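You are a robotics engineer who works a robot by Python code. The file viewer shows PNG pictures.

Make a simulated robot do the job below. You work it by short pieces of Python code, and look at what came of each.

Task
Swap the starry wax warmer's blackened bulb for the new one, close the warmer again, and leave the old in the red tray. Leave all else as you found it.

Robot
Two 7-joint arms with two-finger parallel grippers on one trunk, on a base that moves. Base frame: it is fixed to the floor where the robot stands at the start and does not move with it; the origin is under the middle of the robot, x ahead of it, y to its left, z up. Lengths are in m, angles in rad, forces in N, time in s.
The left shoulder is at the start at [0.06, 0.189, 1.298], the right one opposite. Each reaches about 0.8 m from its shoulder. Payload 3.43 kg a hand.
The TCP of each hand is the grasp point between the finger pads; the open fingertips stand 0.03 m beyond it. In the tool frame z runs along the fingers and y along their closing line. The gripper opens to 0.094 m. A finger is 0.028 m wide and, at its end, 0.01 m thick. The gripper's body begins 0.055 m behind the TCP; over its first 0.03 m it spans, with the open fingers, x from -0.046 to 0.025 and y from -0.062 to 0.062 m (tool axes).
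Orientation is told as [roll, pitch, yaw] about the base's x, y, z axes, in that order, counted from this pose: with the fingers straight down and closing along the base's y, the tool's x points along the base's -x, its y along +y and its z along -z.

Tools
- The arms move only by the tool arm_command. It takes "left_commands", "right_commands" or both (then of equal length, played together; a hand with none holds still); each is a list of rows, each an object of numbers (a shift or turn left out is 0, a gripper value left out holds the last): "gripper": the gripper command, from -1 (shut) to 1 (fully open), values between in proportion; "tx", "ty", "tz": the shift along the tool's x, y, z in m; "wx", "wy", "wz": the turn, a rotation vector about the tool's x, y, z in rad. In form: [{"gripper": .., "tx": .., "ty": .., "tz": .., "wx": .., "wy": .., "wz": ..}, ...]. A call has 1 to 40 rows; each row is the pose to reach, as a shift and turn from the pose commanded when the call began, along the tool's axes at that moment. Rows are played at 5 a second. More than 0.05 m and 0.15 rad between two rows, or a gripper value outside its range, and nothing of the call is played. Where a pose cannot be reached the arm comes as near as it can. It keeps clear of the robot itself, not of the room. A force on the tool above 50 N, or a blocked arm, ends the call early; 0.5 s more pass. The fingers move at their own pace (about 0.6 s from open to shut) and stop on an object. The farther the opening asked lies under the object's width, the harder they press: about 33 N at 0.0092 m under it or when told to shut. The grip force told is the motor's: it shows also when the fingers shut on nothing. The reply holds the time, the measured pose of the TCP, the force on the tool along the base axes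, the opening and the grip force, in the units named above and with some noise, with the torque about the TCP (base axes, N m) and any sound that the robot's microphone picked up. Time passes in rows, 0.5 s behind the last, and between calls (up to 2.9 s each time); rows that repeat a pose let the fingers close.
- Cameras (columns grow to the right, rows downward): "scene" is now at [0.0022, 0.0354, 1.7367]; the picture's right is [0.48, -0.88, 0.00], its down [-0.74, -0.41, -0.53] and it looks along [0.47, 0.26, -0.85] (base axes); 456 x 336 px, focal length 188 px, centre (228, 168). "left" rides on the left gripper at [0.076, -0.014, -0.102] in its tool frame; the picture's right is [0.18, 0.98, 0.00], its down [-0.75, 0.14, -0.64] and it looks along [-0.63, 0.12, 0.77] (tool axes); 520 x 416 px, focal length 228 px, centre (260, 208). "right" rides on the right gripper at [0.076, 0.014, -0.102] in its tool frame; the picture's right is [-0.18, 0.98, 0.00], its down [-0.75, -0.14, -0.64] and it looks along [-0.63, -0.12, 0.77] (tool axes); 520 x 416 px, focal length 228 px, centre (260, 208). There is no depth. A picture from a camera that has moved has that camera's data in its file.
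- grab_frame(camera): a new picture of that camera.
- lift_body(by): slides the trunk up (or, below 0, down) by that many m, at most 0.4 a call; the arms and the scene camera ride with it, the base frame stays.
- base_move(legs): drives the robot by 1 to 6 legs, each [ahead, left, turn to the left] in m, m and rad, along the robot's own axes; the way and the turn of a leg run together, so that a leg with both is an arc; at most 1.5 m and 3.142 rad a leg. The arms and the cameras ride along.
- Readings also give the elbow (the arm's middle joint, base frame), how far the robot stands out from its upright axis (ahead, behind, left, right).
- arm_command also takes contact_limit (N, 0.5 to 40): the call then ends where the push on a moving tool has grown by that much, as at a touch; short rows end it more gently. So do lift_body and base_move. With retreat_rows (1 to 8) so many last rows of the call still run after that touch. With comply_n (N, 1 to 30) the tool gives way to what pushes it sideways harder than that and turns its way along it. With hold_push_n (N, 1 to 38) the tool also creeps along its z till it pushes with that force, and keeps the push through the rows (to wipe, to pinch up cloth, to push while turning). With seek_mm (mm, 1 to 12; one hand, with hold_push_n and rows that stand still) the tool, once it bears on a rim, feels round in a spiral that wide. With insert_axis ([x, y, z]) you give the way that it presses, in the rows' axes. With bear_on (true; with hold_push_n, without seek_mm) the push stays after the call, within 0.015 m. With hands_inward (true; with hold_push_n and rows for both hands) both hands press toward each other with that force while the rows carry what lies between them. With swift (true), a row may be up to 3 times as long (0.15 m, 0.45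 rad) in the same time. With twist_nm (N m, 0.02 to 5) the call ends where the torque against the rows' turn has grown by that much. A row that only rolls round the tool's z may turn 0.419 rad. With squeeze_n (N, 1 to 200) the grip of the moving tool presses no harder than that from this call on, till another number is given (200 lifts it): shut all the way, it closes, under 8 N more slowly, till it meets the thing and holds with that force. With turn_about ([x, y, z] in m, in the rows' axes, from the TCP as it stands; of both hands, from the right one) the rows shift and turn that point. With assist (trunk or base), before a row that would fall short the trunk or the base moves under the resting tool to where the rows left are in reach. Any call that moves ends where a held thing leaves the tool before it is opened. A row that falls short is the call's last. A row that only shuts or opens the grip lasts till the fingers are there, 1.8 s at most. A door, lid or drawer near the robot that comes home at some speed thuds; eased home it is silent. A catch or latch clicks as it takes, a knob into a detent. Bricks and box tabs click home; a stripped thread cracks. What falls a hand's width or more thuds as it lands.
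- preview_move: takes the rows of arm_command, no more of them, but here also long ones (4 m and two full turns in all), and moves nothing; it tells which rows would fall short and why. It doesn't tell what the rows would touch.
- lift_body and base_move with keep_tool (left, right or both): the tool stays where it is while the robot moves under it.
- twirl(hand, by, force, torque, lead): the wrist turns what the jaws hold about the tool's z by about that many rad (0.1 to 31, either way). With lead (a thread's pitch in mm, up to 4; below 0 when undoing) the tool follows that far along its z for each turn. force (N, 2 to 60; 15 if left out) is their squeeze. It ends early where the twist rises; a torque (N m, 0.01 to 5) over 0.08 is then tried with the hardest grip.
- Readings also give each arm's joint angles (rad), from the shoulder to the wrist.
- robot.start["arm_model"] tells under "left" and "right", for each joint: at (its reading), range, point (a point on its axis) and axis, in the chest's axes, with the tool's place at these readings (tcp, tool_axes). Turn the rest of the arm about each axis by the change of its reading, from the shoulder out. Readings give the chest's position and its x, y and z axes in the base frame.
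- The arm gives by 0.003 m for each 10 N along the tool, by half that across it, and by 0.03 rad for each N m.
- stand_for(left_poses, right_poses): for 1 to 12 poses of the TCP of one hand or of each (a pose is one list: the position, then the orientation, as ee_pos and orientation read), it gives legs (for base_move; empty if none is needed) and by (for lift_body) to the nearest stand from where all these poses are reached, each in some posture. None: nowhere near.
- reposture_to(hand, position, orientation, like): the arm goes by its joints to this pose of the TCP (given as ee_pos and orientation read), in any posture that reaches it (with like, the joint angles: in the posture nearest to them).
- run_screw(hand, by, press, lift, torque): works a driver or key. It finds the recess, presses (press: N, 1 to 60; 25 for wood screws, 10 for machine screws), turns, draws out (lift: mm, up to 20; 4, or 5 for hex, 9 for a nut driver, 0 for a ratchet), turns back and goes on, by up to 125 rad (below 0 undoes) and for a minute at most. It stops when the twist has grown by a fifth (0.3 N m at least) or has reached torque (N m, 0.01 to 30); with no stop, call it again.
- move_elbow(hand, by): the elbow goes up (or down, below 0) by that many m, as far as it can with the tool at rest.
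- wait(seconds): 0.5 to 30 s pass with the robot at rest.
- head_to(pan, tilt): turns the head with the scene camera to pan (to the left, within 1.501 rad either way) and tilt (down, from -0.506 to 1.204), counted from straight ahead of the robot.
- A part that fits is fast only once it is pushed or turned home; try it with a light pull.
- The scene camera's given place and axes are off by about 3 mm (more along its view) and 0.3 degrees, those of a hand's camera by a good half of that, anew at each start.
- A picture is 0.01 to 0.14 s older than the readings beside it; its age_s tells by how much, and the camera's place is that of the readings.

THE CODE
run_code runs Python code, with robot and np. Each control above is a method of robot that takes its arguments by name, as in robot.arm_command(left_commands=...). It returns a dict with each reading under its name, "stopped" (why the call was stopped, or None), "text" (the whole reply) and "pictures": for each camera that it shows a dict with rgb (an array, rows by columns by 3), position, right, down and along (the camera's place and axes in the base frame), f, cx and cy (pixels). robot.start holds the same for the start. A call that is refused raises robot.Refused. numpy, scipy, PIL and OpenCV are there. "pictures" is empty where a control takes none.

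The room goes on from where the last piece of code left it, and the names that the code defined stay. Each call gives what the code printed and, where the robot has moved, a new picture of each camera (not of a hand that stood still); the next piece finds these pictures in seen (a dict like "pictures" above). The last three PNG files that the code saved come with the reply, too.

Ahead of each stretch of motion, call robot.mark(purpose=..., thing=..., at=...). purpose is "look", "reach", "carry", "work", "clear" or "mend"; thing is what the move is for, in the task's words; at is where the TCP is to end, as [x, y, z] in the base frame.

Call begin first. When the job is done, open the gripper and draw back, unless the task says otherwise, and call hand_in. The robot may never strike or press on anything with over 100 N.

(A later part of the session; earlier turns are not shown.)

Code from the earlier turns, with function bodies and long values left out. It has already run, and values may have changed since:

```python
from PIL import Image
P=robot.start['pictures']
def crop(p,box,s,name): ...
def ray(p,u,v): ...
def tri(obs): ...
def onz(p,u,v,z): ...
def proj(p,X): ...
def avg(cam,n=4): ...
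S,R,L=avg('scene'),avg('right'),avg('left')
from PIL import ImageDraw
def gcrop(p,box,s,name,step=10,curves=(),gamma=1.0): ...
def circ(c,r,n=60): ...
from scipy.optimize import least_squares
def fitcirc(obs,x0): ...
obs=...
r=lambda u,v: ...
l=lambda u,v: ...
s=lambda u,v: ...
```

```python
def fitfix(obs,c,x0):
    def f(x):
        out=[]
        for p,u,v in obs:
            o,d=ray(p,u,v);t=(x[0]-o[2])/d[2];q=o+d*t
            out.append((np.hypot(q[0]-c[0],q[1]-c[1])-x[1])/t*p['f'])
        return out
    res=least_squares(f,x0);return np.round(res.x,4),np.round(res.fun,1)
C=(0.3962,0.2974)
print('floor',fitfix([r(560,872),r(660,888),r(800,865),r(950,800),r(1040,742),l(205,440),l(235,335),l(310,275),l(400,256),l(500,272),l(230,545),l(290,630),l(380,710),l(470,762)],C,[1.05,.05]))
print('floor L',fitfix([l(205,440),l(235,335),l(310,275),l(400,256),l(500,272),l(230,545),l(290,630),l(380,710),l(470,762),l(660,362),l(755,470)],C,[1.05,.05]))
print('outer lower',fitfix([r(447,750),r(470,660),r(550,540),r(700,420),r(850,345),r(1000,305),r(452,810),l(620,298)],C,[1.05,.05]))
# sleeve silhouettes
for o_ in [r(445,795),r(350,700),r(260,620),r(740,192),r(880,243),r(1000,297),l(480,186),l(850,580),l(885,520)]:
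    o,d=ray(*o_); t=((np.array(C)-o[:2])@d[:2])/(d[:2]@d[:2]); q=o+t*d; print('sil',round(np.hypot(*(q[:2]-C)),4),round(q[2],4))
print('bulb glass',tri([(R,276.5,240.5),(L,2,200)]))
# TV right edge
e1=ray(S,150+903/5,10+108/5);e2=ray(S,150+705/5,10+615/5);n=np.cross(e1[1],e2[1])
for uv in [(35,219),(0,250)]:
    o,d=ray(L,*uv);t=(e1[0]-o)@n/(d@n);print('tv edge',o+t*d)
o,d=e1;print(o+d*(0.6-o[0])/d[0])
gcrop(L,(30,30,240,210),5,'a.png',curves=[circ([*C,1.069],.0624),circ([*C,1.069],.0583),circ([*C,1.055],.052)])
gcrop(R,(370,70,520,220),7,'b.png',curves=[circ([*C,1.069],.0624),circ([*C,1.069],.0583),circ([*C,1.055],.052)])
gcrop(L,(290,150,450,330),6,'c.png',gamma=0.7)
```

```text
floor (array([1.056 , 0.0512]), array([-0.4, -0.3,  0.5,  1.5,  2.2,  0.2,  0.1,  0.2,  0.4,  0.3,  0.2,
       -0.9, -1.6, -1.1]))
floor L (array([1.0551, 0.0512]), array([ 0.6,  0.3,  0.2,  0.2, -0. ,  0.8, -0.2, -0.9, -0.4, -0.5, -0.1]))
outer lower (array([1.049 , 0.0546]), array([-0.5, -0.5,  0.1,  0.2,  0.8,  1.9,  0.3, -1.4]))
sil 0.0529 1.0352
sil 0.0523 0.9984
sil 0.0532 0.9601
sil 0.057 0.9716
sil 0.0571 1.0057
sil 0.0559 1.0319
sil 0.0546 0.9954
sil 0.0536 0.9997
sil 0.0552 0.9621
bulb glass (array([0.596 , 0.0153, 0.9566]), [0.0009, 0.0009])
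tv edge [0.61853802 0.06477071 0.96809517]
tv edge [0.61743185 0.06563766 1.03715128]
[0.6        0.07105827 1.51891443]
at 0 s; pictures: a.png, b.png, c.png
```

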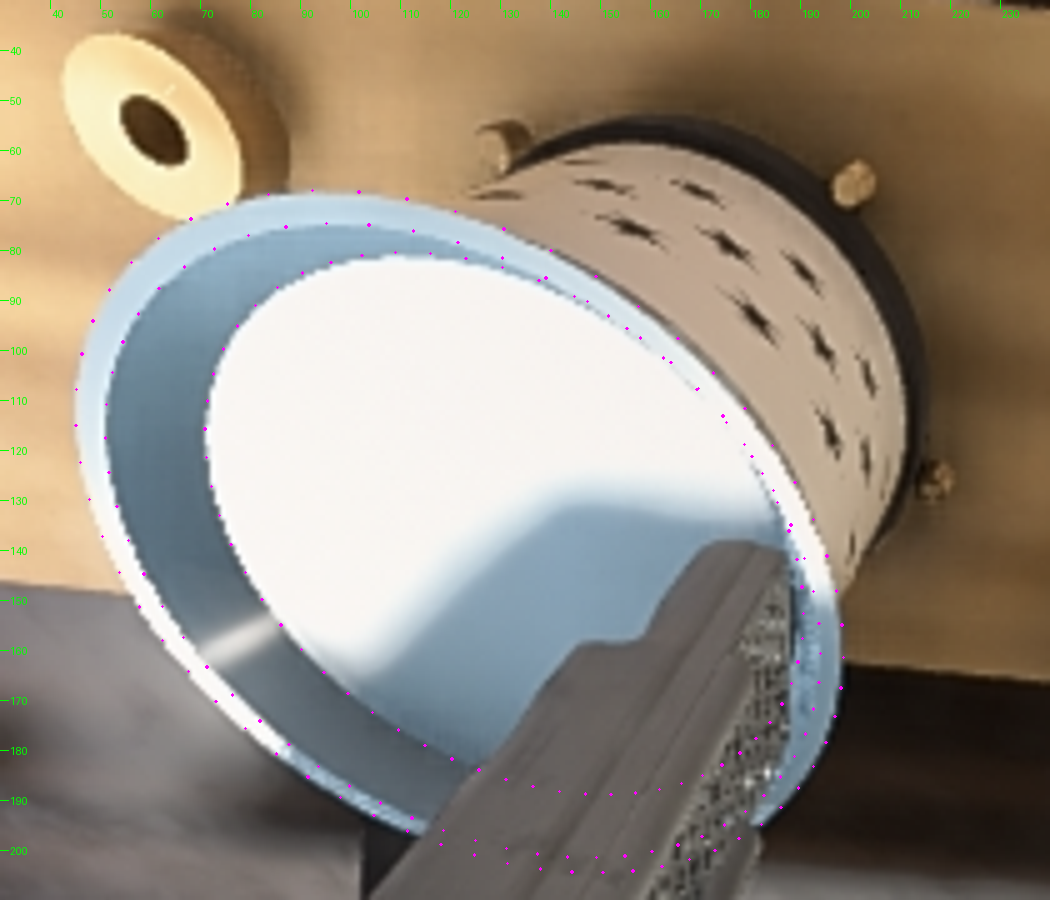

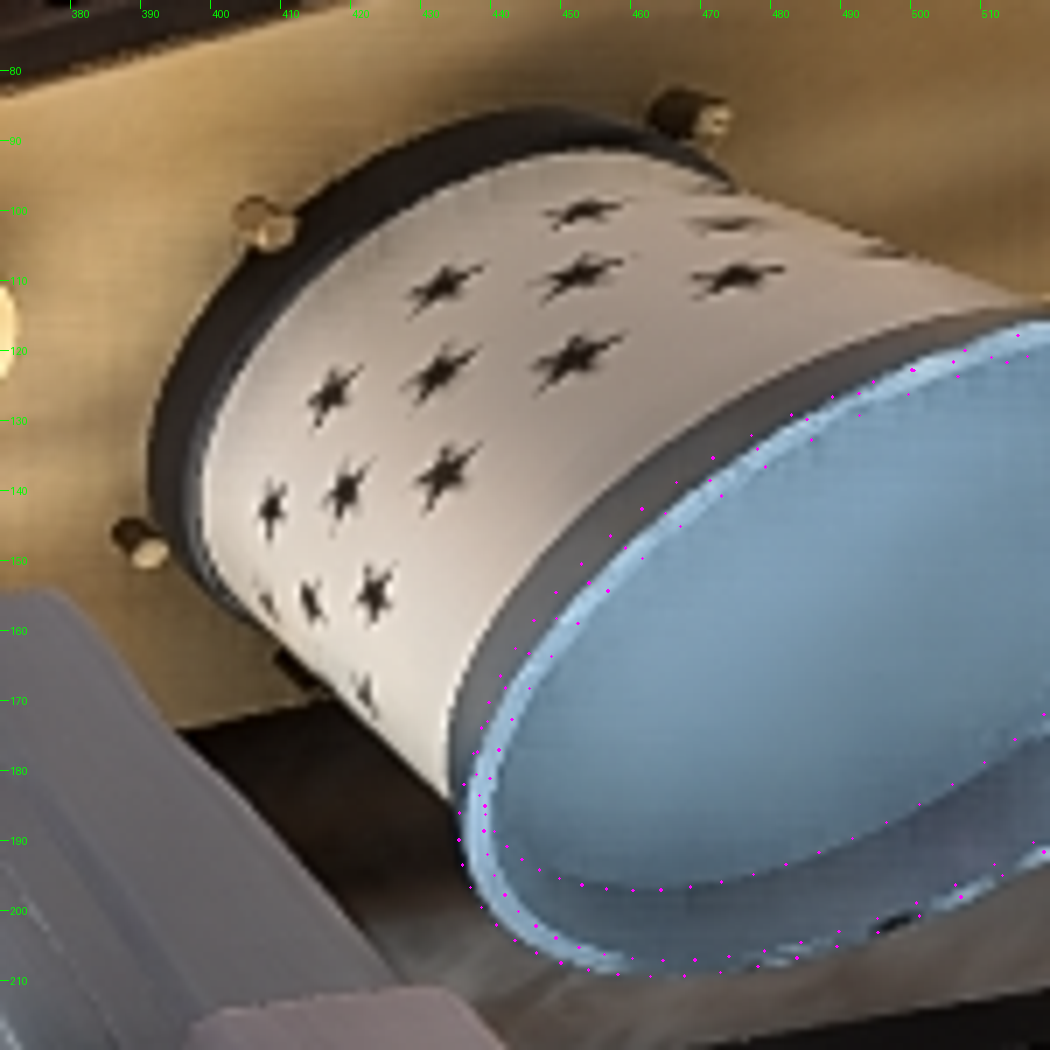

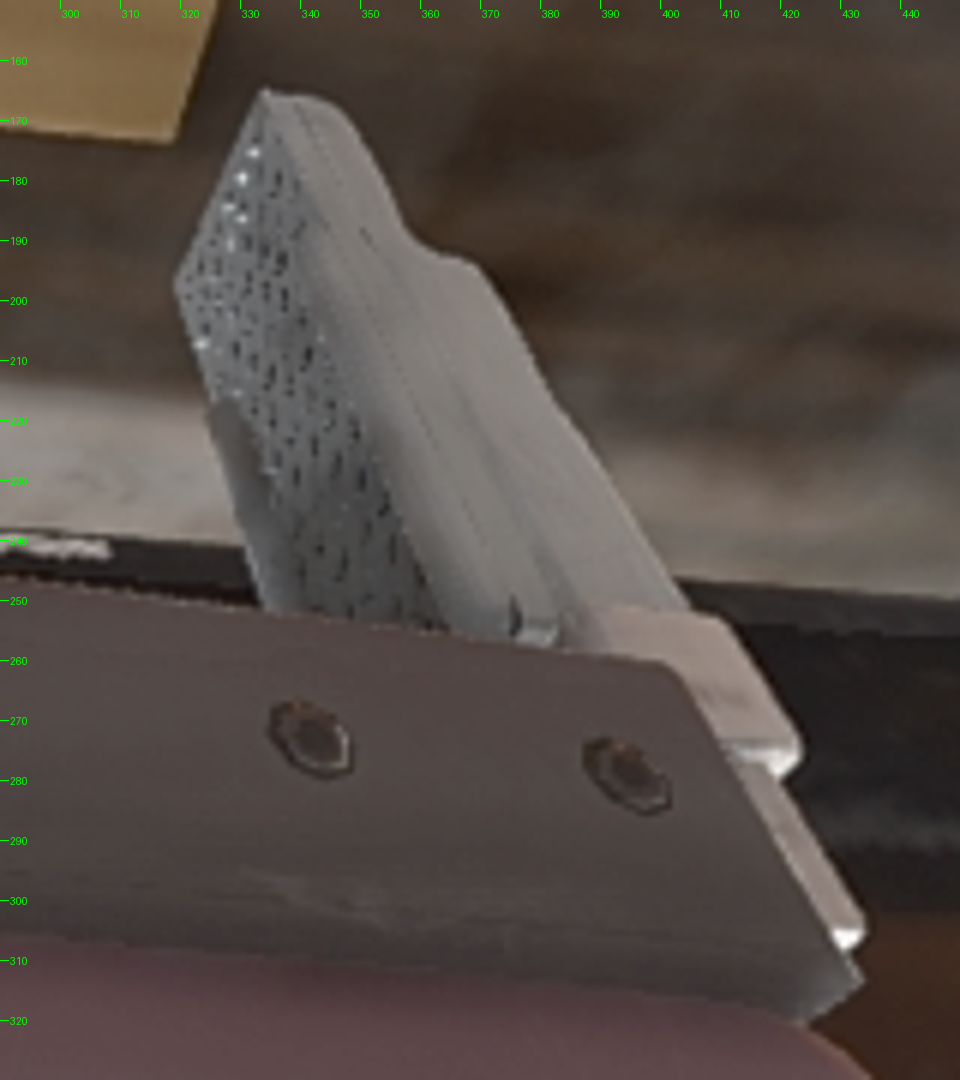

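```python
from scipy.spatial.transform import Rotation as Rot, Slerp
from scipy.interpolate import PchipInterpolator
R0=np.diag([-1.,1,-1])
def rpy(o): return Rot.from_euler('xyz',o).as_matrix()@R0
def torpy(M): return Rot.from_matrix(M@R0.T).as_euler('xyz')
def state(): return robot.grab_frame(camera='scene')
def pose(h,n=3):
    ss=[state() for i in range(n)]
    p=np.mean([x[h+'_ee_pos'] for x in ss],0)
    M=Rot.from_matrix([rpy(x[h+'_orientation']) for x in ss]).mean().as_matrix()
    return p,M,np.mean([x[h+'_finger_gap'] for x in ss])
def g(gap): return float(np.clip(gap/0.094*2-1,-1,1))
def mkrow(p0,M0,p,M,gap=None):
    t=M0.T@(np.array(p)-p0);w=Rot.from_matrix(M0.T@M).as_rotvec()
    d=dict(tx=float(t[0]),ty=float(t[1]),tz=float(t[2]),wx=float(w[0]),wy=float(w[1]),wz=float(w[2]))
    if gap is not None:d['gripper']=g(gap)
    return d
def path(h,wps,v=0.035,w=0.12,gap=None,n=None,gspan=(0,1)):
    p0,M0,g0=pose(h)
    ps=[p0]+[np.array(a[0],float) for a in wps];Ms=[M0]
    for a in wps: Ms.append(Ms[-1] if a[1] is None else a[1])
    seg=[max(np.linalg.norm(ps[i+1]-ps[i])/v,Rot.from_matrix(Ms[i].T@Ms[i+1]).magnitude()/w,1e-3) for i in range(len(wps))]
    T=np.concatenate([[0],np.cumsum(seg)])
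    f=PchipInterpolator(T,np.array(ps));sl=Slerp(T,Rot.from_matrix(Ms))
    if n is None:n=int(np.ceil(T[-1]))+2
    vel=np.minimum(1,np.minimum(np.arange(n)+0.7,n-np.arange(n)-0.3)/2.2);u=np.minimum(np.cumsum(vel)/vel.sum(),1)
    rows=[]
    for x in u:
        gg=None if gap is None else g0+(gap-g0)*np.clip((x-gspan[0])/(gspan[1]-gspan[0]),0,1)
        rows.append(mkrow(p0,M0,f(x*T[-1]),sl(x*T[-1]).as_matrix(),gg))
    return rows
def rep(x,h):
    print('t',x['t'],'stopped',x['stopped'],{k[len(h)+1:]:x[k] for k in x if k.startswith(h+'_')})
    for line in x['text'].split('\n'):
        if not line.startswith(('left_','right_','t:','trunk travel','robot x','stands out','chest','head pan')):print('  >',line)
def go(h,wps,v=0.035,w=0.12,gap=None,n=None,gspan=(0,1),**kw):
    rows=path(h,wps,v,w,gap,n,gspan)
    x=robot.arm_command(**{h+'_commands':rows},**kw);rep(x,h);return x
def pv(h,wps,**k):
    print(robot.preview_move(**{h+'_commands':path(h,wps,**k)})['text'])
p0,M0,_=pose('left')
for uv,y in [((334,165),.047),((319,197),.047),((187,141),-.047)]:
    o,d=ray(L,*uv);o=M0.T@(o-p0);d=M0.T@d;print('tip',o+d*(y-o[1])/d[1])
for uv in [(346,167),(358,190),(369,194),(405,251)]:
    o,d=ray(L,*uv);o=M0.T@(o-p0);d=M0.T@d;print('outer',o+d*(0.012-o[0])/d[0])
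Md=rpy([-np.radians(24),0,0]);print(Md[:,2])
pd_=np.array([C[0],C[1]+0.0653,1.084])
pv('left',[(pd_-0.035*Md[:,2],Md),(pd_,Md)])
```

```text
Traceback (most recent call last):
  File "code6", line 42, in <module>
    p0,M0,_=pose('left')
            ~~~~^^^^^^^^
  File "code6", line 10, in pose
    p=np.mean([x[h+'_ee_pos'] for x in ss],0)
               ~^^^^^^^^^^^^^
KeyError: 'left_ee_pos'
at 0 s; pictures: none, as the robot has not moved
```

```python
x=robot.grab_frame(camera='left');print(x.keys(),x['text'])
x=robot.preview_move(left_commands=[dict(tz=0.0)]);print(x.keys(),x['text'])
print([a for a in dir(robot) if not a.startswith('_')])
```

```text
dict_keys(['stopped', 'text', 'taken', 'pictures']) taken
dict_keys(['stopped', 'text', 'every row is in reach', 'pictures']) every row is in reach
['Refused', 'start']
at 0 s; pictures: scene
```

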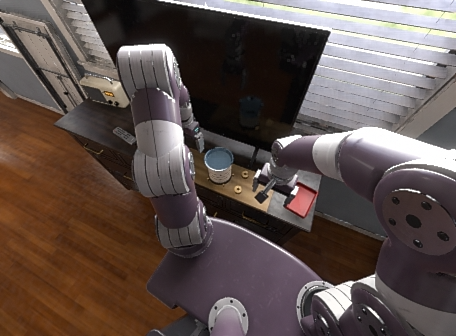

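```python
last=dict(robot.start)
def camM(p): return np.array([p['right'],p['down'],p['along']],float).T
mount={}
for h in ['left','right']:
    M=rpy(last[h+'_orientation']);p=np.array(last[h+'_ee_pos'])
    mount[h]=(M.T@(np.array(P[h]['position'])-p),M.T@camM(P[h]));print(mount[h])
    for i in range(3):
        q=robot.grab_frame(camera=h)['pictures'][h];print(q['position'],q['along'])
def pose(h): return np.array(last[h+'_ee_pos']),rpy(last[h+'_orientation']),last[h+'_finger_gap']
def campose(h,q=None):
    q=q or robot.grab_frame(camera=h)['pictures'][h]
    M=Rot.from_matrix(camM(q)@mount[h][1].T).as_matrix();return np.array(q['position'])-M@mount[h][0],M
_rep=rep
def rep(x,h):
    last.update(x);_rep(x,h)
p0,M0,_=pose('left')
for uv,y in [((334,165),.047),((319,197),.047),((187,141),-.047)]:
    o,d=ray(L,*uv);o=M0.T@(o-p0);d=M0.T@d;print('tip',o+d*(y-o[1])/d[1])
for uv in [(346,167),(358,190),(369,194),(405,251)]:
    o,d=ray(L,*uv);o=M0.T@(o-p0);d=M0.T@d;print('outer',o+d*(0.012-o[0])/d[0])
Md=rpy([-np.radians(24),0,0]);print(Md[:,2])
pd_=np.array([C[0],C[1]+0.0653,1.084])
pv('left',[(pd_-0.035*Md[:,2],Md),(pd_,Md)])
```

```text
(array([ 0.07450216, -0.0156    , -0.10212555]), array([[ 1.84100008e-01, -7.54860022e-01, -6.29468386e-01],
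       [ 9.82900000e-01,  1.41500000e-01,  1.17900000e-01],
       [ 8.41000193e-05, -6.40355180e-01,  7.68070916e-01]]))
[0.2866 0.3966 1.2572] [ 0.6287  0.1179 -0.7687]
[0.2866 0.3966 1.2572] [ 0.6287  0.1179 -0.7687]
[0.2866 0.3966 1.2572] [ 0.6287  0.1179 -0.7687]
(array([ 0.07467501,  0.01374917, -0.10232538]), array([[-1.86265737e-01, -7.53474614e-01, -6.30629125e-01],
       [ 9.82529434e-01, -1.42708517e-01, -1.19659962e-01],
       [ 2.13734401e-04, -6.41853795e-01,  7.66869754e-01]]))
[0.2095 0.0499 1.3056] [ 0.6301 -0.1184 -0.7675]
[0.2095 0.0499 1.3056] [ 0.6301 -0.1184 -0.7675]
[0.2095 0.0499 1.3056] [ 0.6301 -0.1184 -0.7675]
tip [0.0094242  0.047      0.03337752]
tip [-0.01879542  0.047       0.03459518]
tip [ 0.01324084 -0.047       0.02354254]
outer [0.012      0.05278203 0.02812876]
outer [0.012      0.05192613 0.00220412]
outer [ 0.012       0.05764386 -0.00013781]
outer [ 0.012      0.0579772 -0.0403538]
[ 0.         -0.40673664 -0.91354546]
every row is in reach
at 0 s; pictures: scene
```

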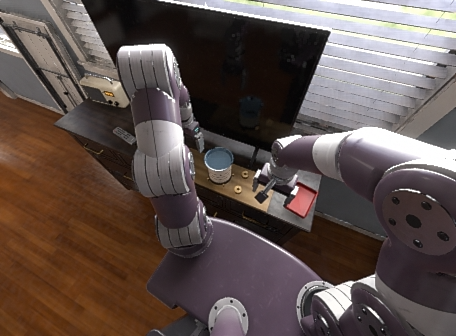

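```python
robot.mark(purpose='reach',thing="wax warmer's dish",at=pd_.tolist())
x=go('left',[(pd_-0.03*Md[:,2],Md)],gap=0.032)
print(x['pictures'].keys())
def mnt(h,q):
    p,M,_=pose(h);return np.round(M.T@(np.array(q['position'])-p),4)
L1=avg('left');print(mnt('left',L1))
gcrop(L1,(0,0,400,300),3,'a.png',step=20,curves=[circ([*C,1.069],.0624),circ([*C,1.069],.0583),circ([*C,1.055],.0512)])
R1=avg('right');gcrop(R1,(370,70,520,220),6,'b.png')
```

```text
t 1.7 stopped None {'ee_pos': [0.3958, 0.3741, 1.1126], 'orientation': [-0.419, -0.002, -0.004], 'wrist_force': [-0.5, -0.6, 0.3], 'wrist_torque': [0.0, 0.0, -0.04], 'finger_gap': 0.0316, 'finger_force': 0.0, 'joint angles': [0.672, 0.616, 0.298, 1.588, 0.401, 0.948, -0.963], 'elbow': [0.245, 0.3357, 1.4977]}
  > left joints allow a turn about the tool's z of: [1.92, -3.84]
dict_keys([])
[ 0.0756 -0.0145 -0.1001]
at 2 s; pictures: scene, left, a.png, b.png
```

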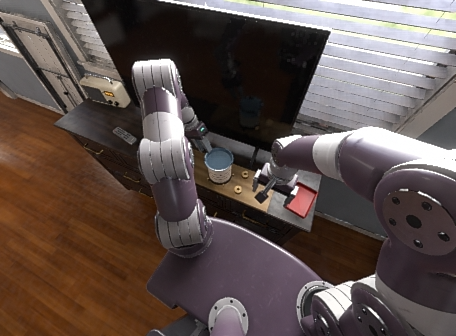

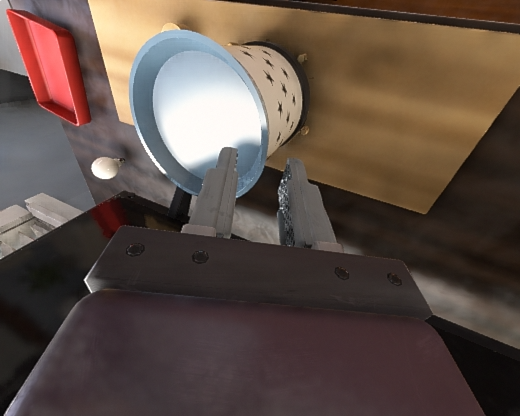

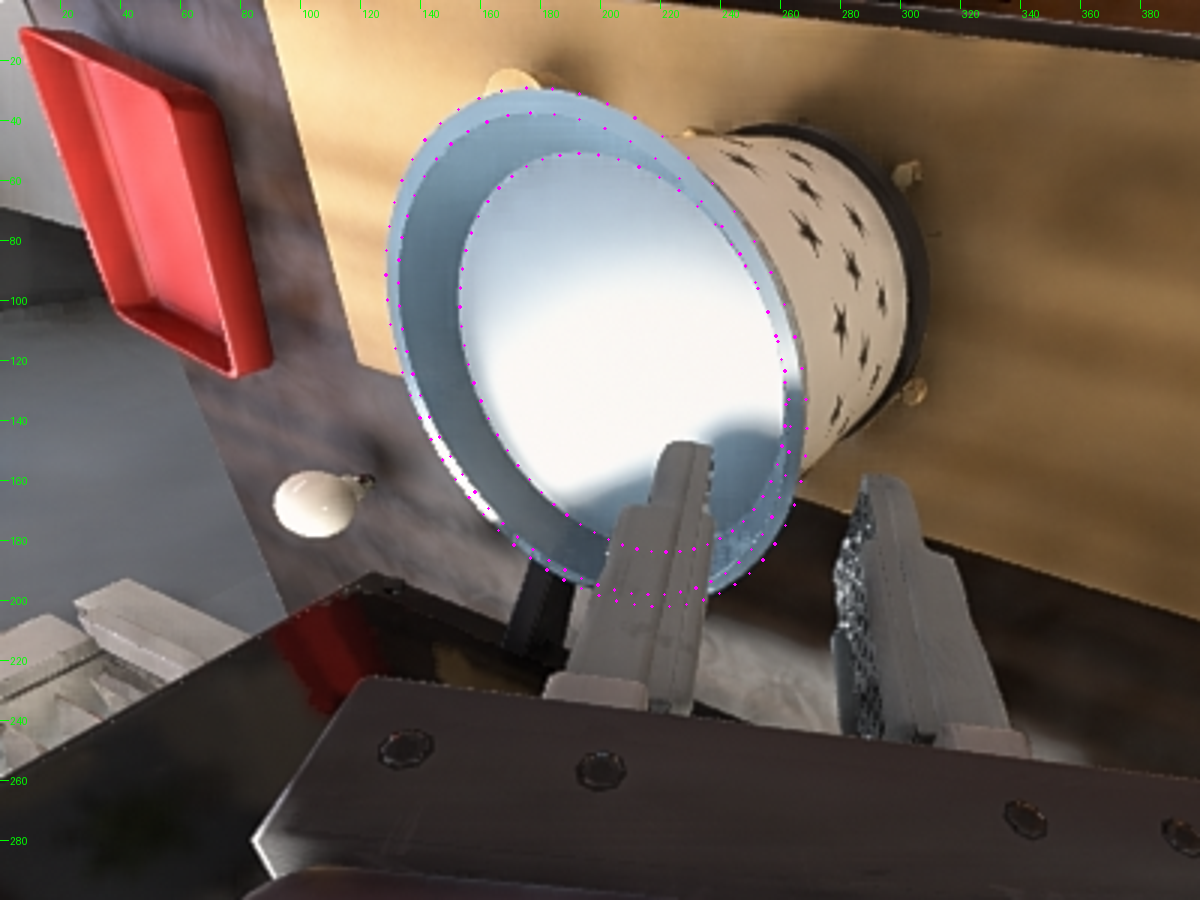

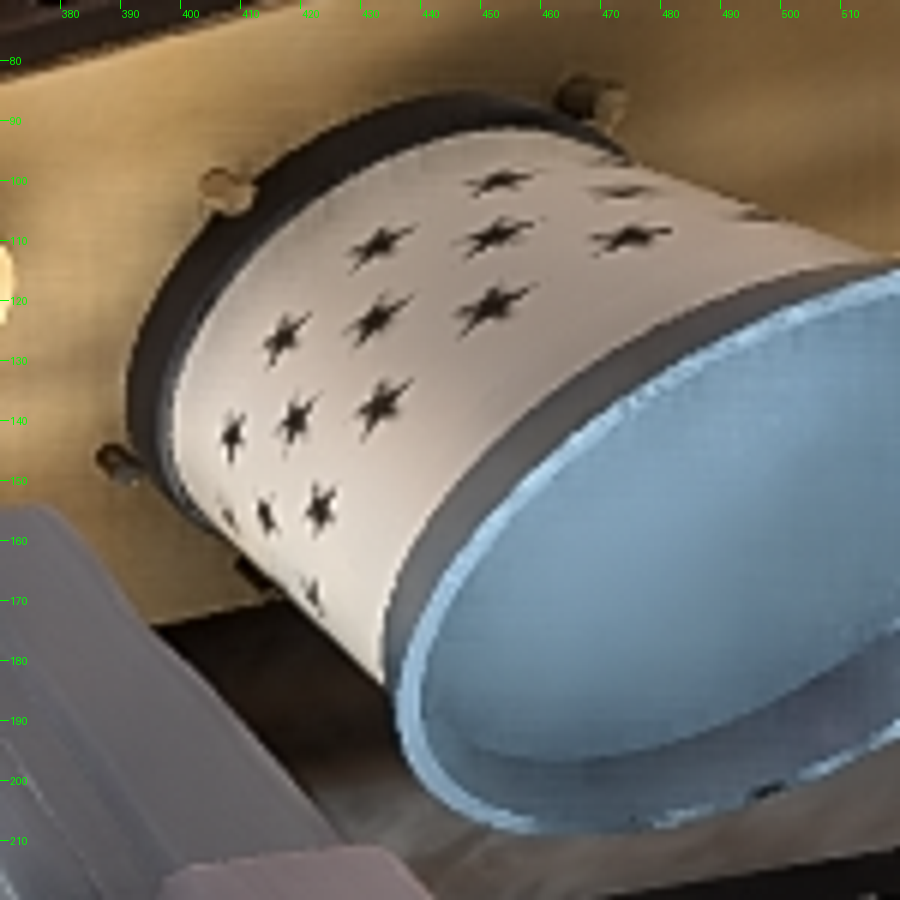

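```python
mount['left']=(np.array([0.0757,-0.0142,-0.1018]),mount['left'][1])
Mr=np.array([[-0.1843,-0.7545,-0.630],[0.9829,-0.1413,-0.1182],[0,-0.6408,0.7676]])
Ml=np.array([[0.1843,-0.7545,-0.630],[0.9829,0.1413,0.1182],[0,-0.6408,0.7676]])
mount['right']=(np.array([0.0757,0.0142,-0.1018]),Mr);mount['left']=(mount['left'][0],Ml)
def pose(h):
    p,M=campose(h);return p,M,last[h+'_finger_gap']
p,M,_=pose('left');print(p,torpy(M),pd_-0.03*Md[:,2])
l1=lambda u,v:(L1,u/3,v/3)
print(fitcirc([l1(387,270),l1(410,160),l1(470,103),l1(530,89),l1(620,111),l1(700,170),l1(770,275),l1(803,380),l1(800,470),l1(760,560),l1(715,595),l1(580,585),l1(500,535),l1(430,440),l1(398,360),l(75,400),l(110,285),l(200,213),l(320,191),l(450,213),l(600,290),l(720,390),l(800,510),l(842,650),l(820,760),l(765,825),l(410,835),l(270,755),l(150,620),l(90,500)],[.4,.3,1.07,.06]))
x=go('left',[(pd_,Md)],v=0.012,gap=0.02,contact_limit=5)
L2=avg('left')
gcrop(L2,(100,0,400,260),3.5,'a.png',step=20,curves=[circ([*C,1.069],.0624),circ([*C,1.069],.0583),circ([*C,1.055],.0512)])
print(pose('left')[0])
```

```text
[0.39613836 0.37319232 1.11136521] [-0.42031631 -0.00393746 -0.0017393 ] [0.3962     0.3749021  1.11140636]
(array([0.3963, 0.2972, 1.0692, 0.0622]), array([-0.7,  0.3,  0.1,  0. ,  0.3,  0.6,  0.2,  0.5, -0.4, -0.3,  0.1,
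       -1.5,  0.7,  0.1, -0.1, -0. ,  0.2,  0.3,  0.2, -0. , -1. , -0.7,
       -1. ,  0.3,  0.8,  0.8,  0.4,  0.7, -0.5, -0.3]))
t 3.6 stopped None {'ee_pos': [0.3979, 0.3654, 1.0842], 'orientation': [-0.419, 0.006, 0.004], 'wrist_force': [1.0, -0.2, -0.1], 'wrist_torque': [0.03, -0.04, 0.07], 'finger_gap': 0.0206, 'finger_force': 0.2, 'joint angles': [0.653, 0.66, 0.33, 1.581, 0.428, 0.883, -0.972], 'elbow': [0.2566, 0.3397, 1.4835]}
  > left joints allow a turn about the tool's z of: [2.094, -4.014]
[0.39739106 0.36264058 1.08333512]
at 4 s; pictures: scene, left, a.png
```

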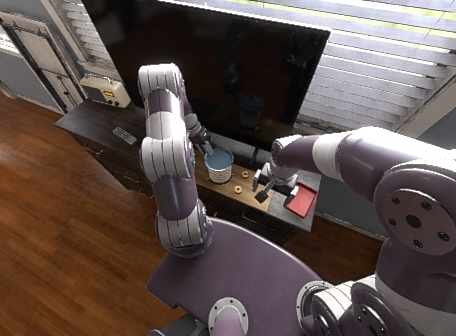

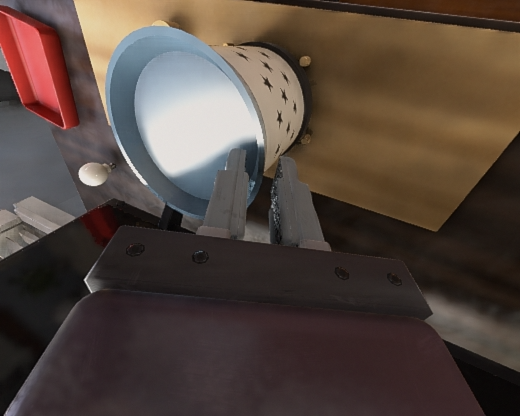

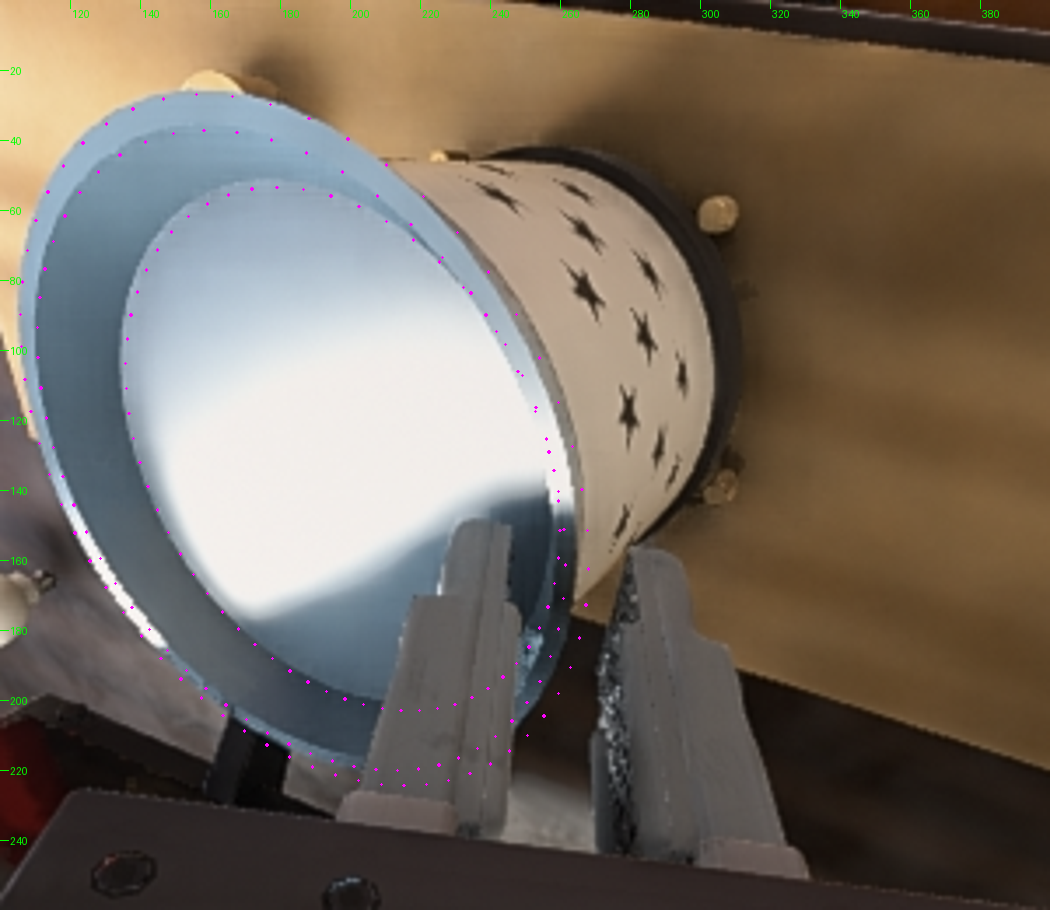

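```python
x=robot.arm_command(left_commands=[dict(gripper=-1)],squeeze_n=30);rep(x,'left')
L3=avg('left');pgrip,Mgrip,_=pose('left');print(pgrip,torpy(Mgrip))
R3=avg('right')
gcrop(L3,(100,0,400,260),3.5,'a.png',step=20,curves=[circ([*C,1.069],.0624),circ([*C,1.069],.0583),circ([*C,1.055],.0512)])
gcrop(R3,(370,70,520,220),6,'b.png')
```

```text
t 4.9 stopped None {'ee_pos': [0.3977, 0.363, 1.0842], 'orientation': [-0.417, 0.007, 0.006], 'wrist_force': [0.8, 0.0, -0.1], 'mean force': [0.27, -0.17, 0.55], 'wrist_torque': [0.16, -0.01, 0.0], 'finger_gap': 0.0064, 'finger_force': 32.9, 'joint angles': [0.649, 0.651, 0.333, 1.592, 0.428, 0.876, -0.97], 'elbow': [0.2548, 0.3387, 1.4827]}
  > left joints allow a turn about the tool's z of: [2.094, -4.014]
[0.39648691 0.36359641 1.08392453] [-0.41532154  0.00797225  0.00637726]
at 5 s; pictures: scene, left, a.png, b.png
```

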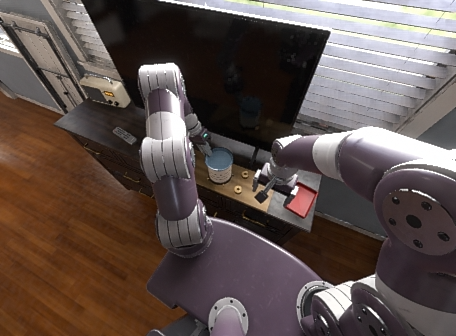

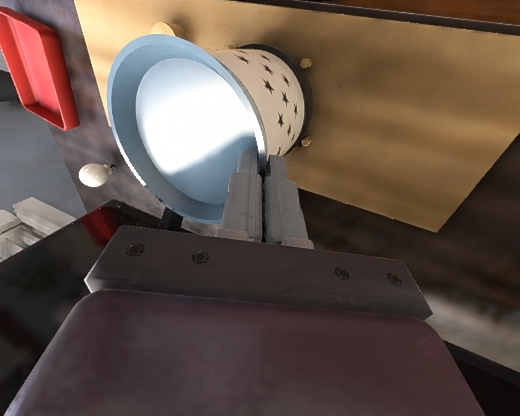

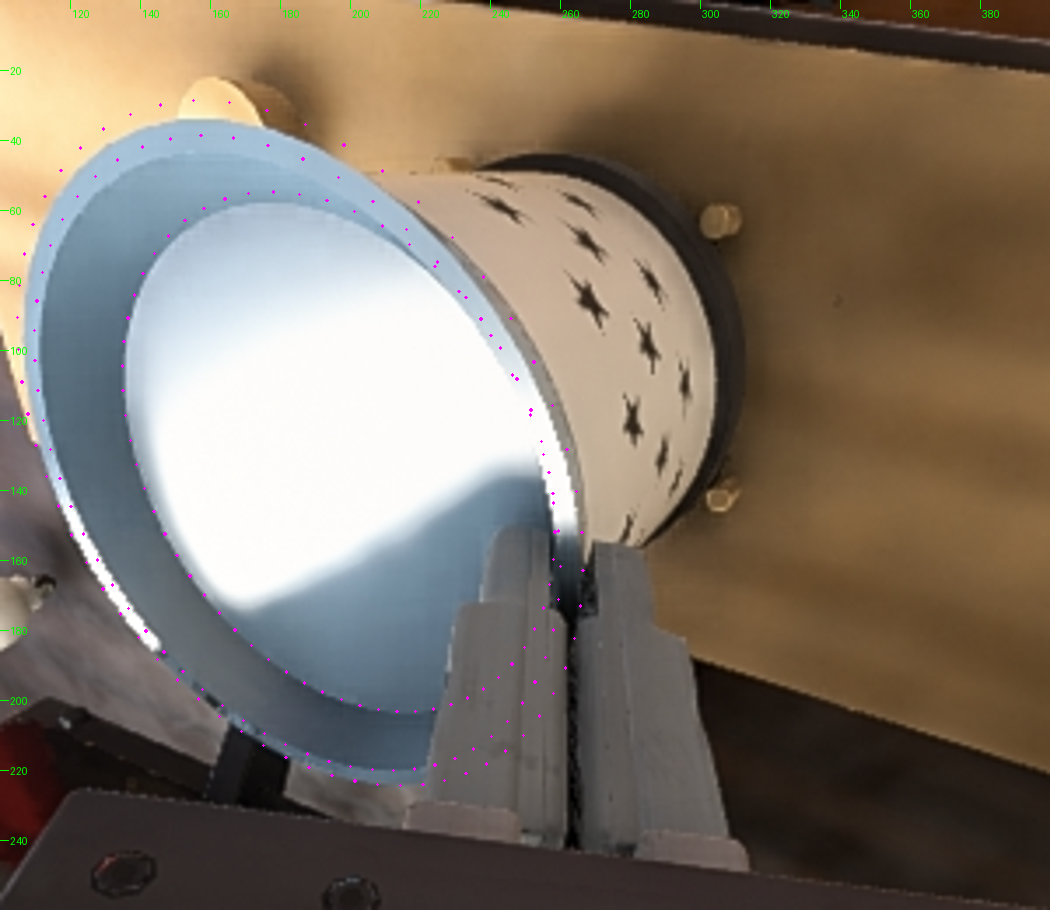

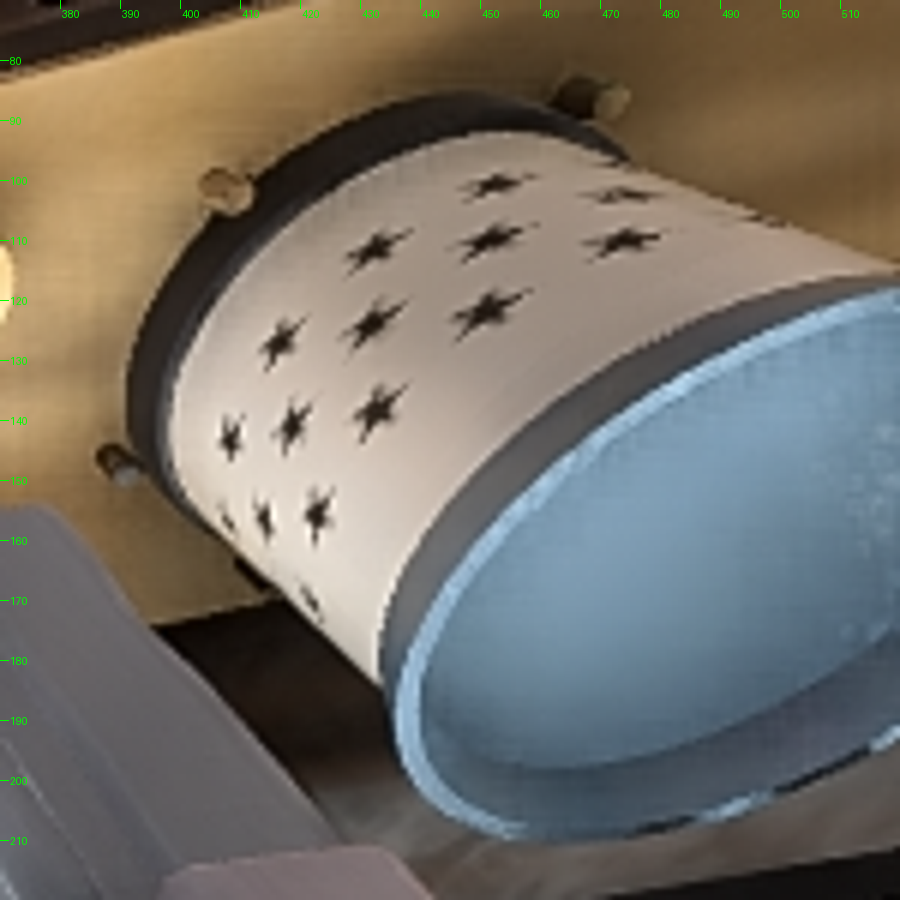

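```python
robot.mark(purpose='carry',thing="wax warmer's dish",at=(pgrip+[0,0,0.04]).tolist())
x=go('left',[(pgrip+[0,0,0.04],None)],v=0.012)
L4=avg('left');R4=avg('right')
gcrop(L4,(100,0,400,260),3.5,'a.png',step=20)
gcrop(R4,(370,70,520,250),5,'b.png')
```

```text
t 6.3 stopped None {'ee_pos': [0.3958, 0.3641, 1.1245], 'orientation': [-0.417, 0.007, 0.006], 'wrist_force': [1.0, -0.1, -2.1], 'wrist_torque': [0.11, 0.02, 0.01], 'finger_gap': 0.0064, 'finger_force': 33.2, 'joint angles': [0.651, 0.572, 0.3, 1.618, 0.4, 0.955, -0.927], 'elbow': [0.2428, 0.3284, 1.5043]}
  > left joints allow a turn about the tool's z of: [2.094, -3.84]
at 6 s; pictures: scene, left, a.png, b.png
```

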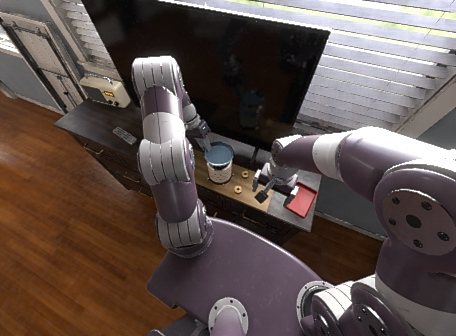

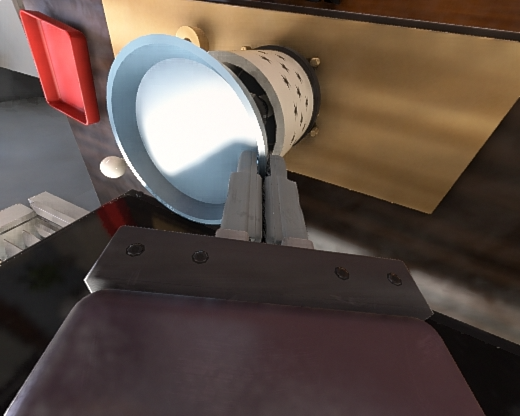

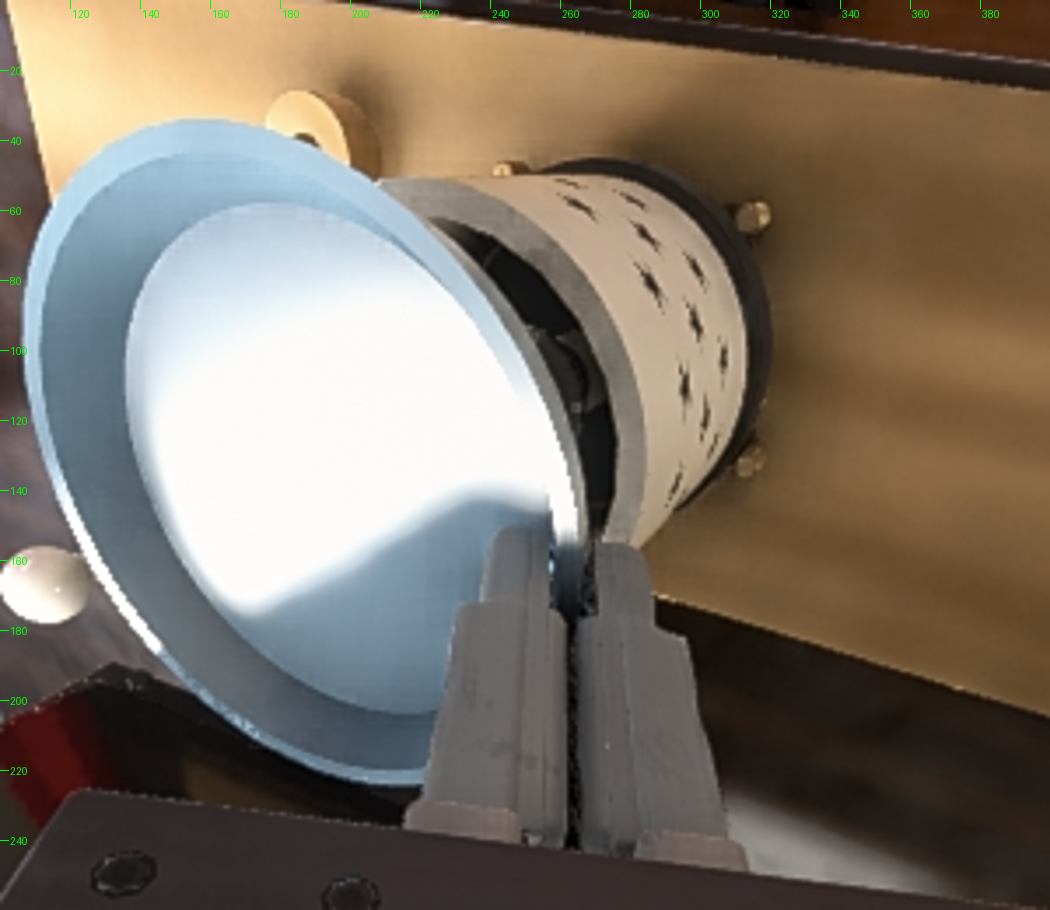

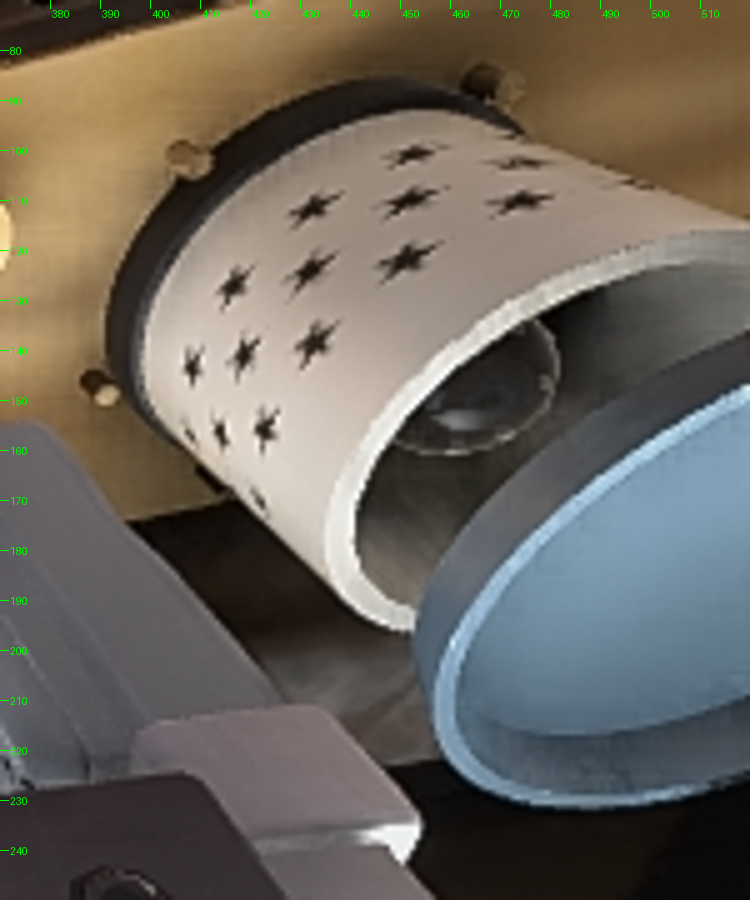

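```python
pside=pgrip+[-0.015,0.19,0.04]
robot.mark(purpose='carry',thing="wax warmer's dish",at=pside.tolist())
x=go('left',[(pside,None)],v=0.028)
L5=avg('left');R5=avg('right');S5=avg('scene')
gcrop(L5,(0,0,300,260),3.5,'a.png',step=20)
gcrop(R5,(400,90,520,210),8,'b.png',gamma=0.7)
gcrop(S5,(195,135,265,200),14,'c.png',gamma=0.7)
```

```text
t 7.5 stopped None {'ee_pos': [0.3926, 0.3907, 1.1221], 'orientation': [-0.41, 0.002, 0.004], 'wrist_force': [-0.1, -0.1, -0.9], 'wrist_torque': [0.14, -0.06, 0.0], 'finger_gap': 0.0064, 'finger_force': 32.8, 'joint angles': [0.707, 0.691, 0.138, 1.656, 0.379, 0.965, -0.969], 'elbow': [0.2404, 0.3461, 1.5023]}
  > left hand out of reach, approached as far as the arm can: row 3 (row 3: joint 3, 6 at its end (1 is at the shoulder); short by 0.029 m and 0.017 rad)
  > left joints allow a turn about the tool's z of: [1.92, -3.84]
at 8 s; pictures: scene, left, a.png, b.png, c.png
```

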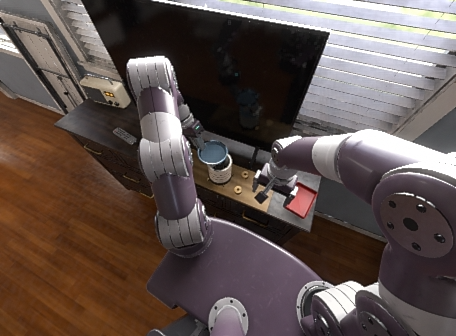

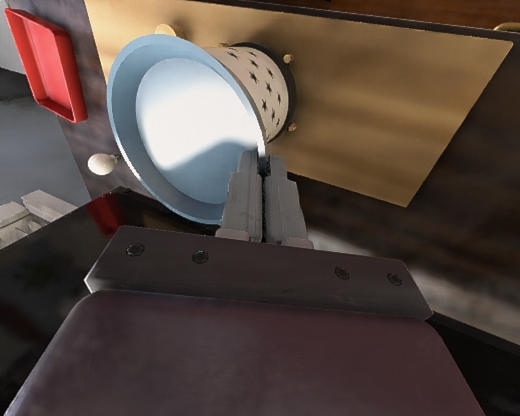

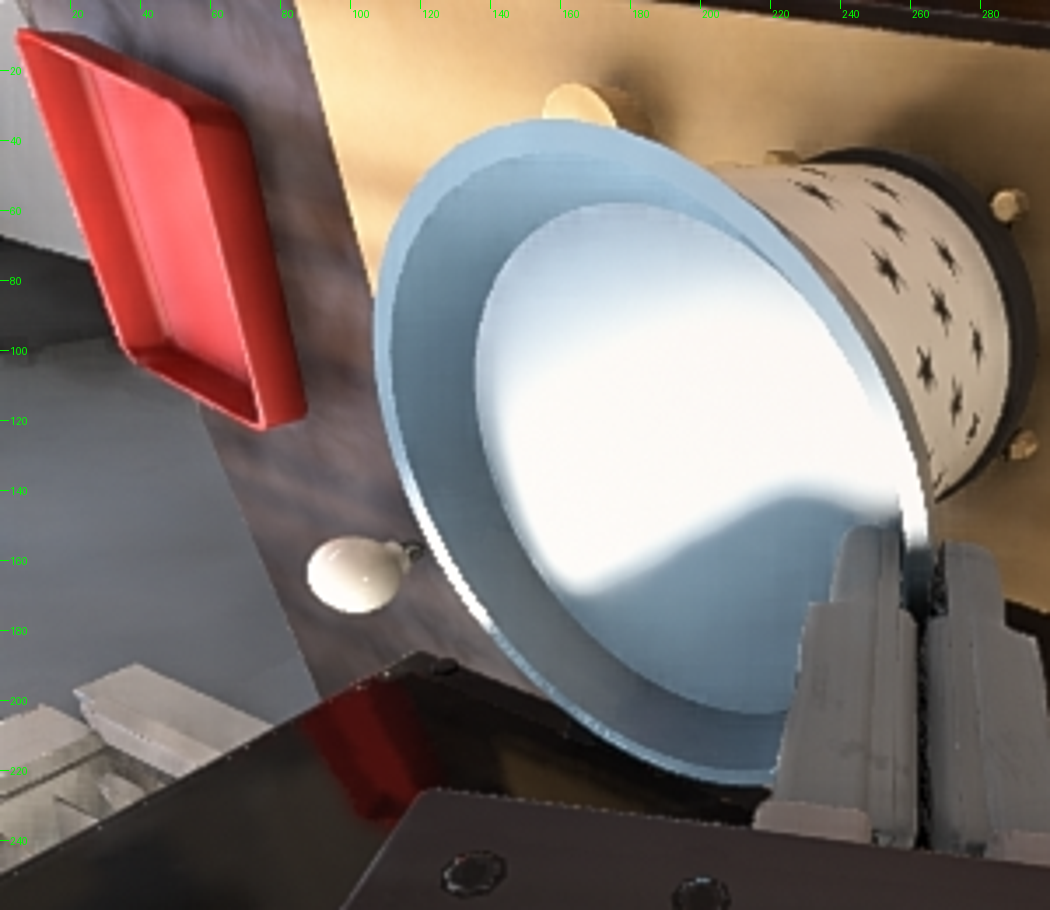

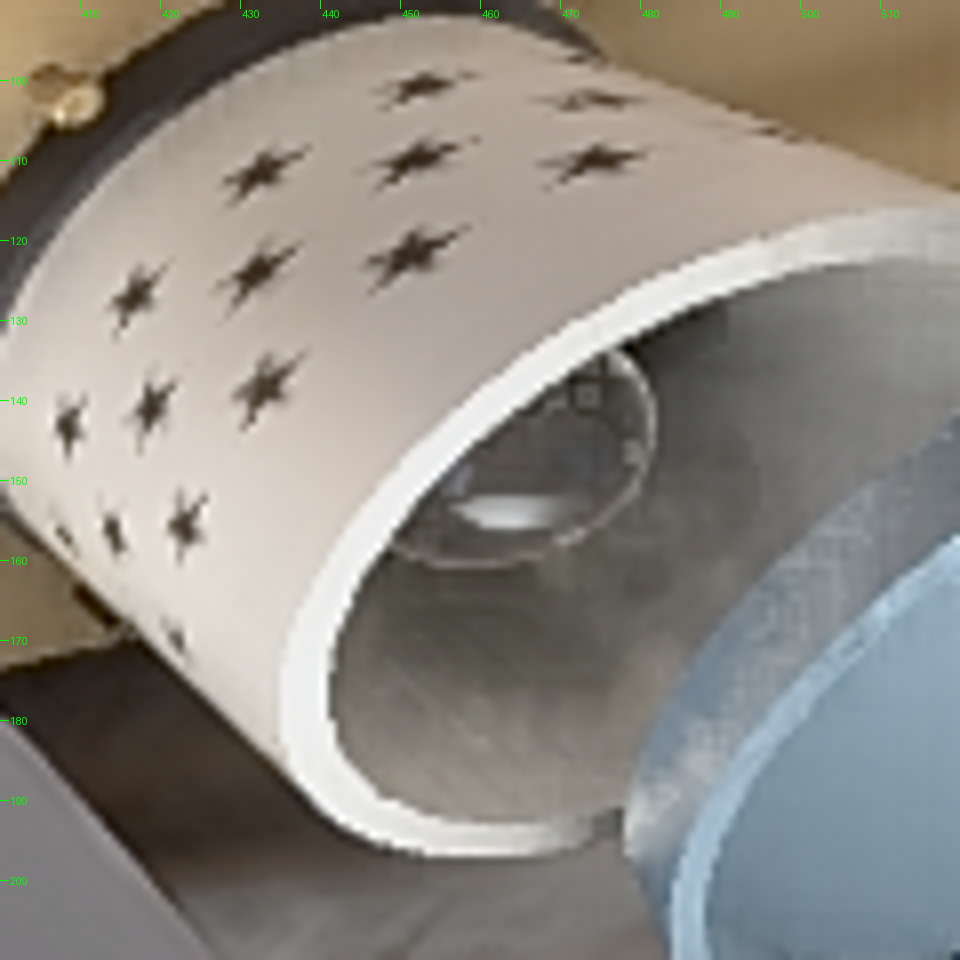

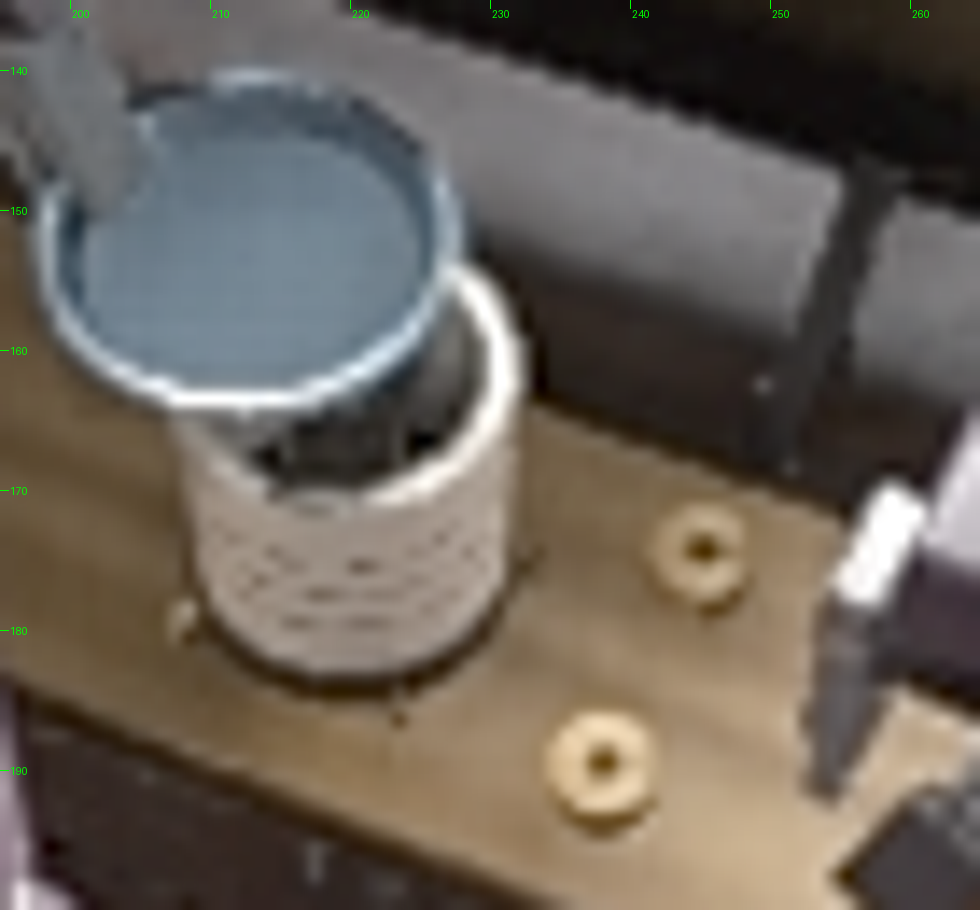

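```python
AM=robot.start['arm_model']
def fk(h,q,chest=None):
    m=AM[h];Rc=np.array(last['chest axes']).T;pc=np.array(last['chest position']) if chest is None else np.array(chest)
    A=np.eye(3);b=np.zeros(3);pts=[]
    for i in range(7):
        pts.append(pc+Rc@(A@m['point'][i]+b))
        ax=np.array(m['axis'][i]);Q=Rot.from_rotvec(ax/np.linalg.norm(ax)*(q[i]-m['at'][i])).as_matrix();pt=np.array(m['point'][i])
        b=b+A@(pt-Q@pt);A=A@Q
    return pc+Rc@(A@m['tcp']+b),Rc@A@np.array(m['tool_axes']).T,np.array(pts)
for h in ['left','right']:
    p,M,pts=fk(h,last[h+'_joint angles']);print(p,torpy(M),last[h+'_ee_pos'],last[h+'_orientation'])
print(last['chest position'],last['chest axes'])
Rz=lambda a:Rot.from_euler('z',a).as_matrix()
for yaw in [0.4,0.6,0.8]:
    pv('left',[([0.34,0.55,1.122],Rz(yaw)@Mgrip)],v=0.028,w=0.1)
```

```text
[0.39075951 0.38886471 1.12433263] [-4.10113685e-01  3.04669091e-05  3.89491337e-03] [0.3926, 0.3907, 1.1221] [-0.41, 0.002, 0.004]
[0.28345602 0.03350604 1.20477419] [-0.00177804  0.00188973  0.00195827] [0.2845, 0.0364, 1.2036] [0.0, 0.001, 0.002]
[0.0015, 0.0013, 1.3012] [[1.0, 0.0, -0.0012], [0.0, 1.0, -0.0014], [0.0012, 0.0014, 1.0]]
left hand would fall short: row 3, 4, 5, 6, 7, 8, 9 (row 3: joint 3, 6 at its end (1 is at the shoulder); short by 0.013 m and 0.035 rad; another posture of the arm reaches the last pose; with assist the robot looks for a place from which the rows are in reach)
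left hand would fall short: row 4, 5, 6, 7, 8, 9 (row 4: joint 6 at its end (1 is at the shoulder); short by 0.018 m and 0.07 rad; another posture of the arm reaches the last pose; with assist the robot looks for a place from which the rows are in reach)
every row is in reach
at 8 s; pictures: scene
```

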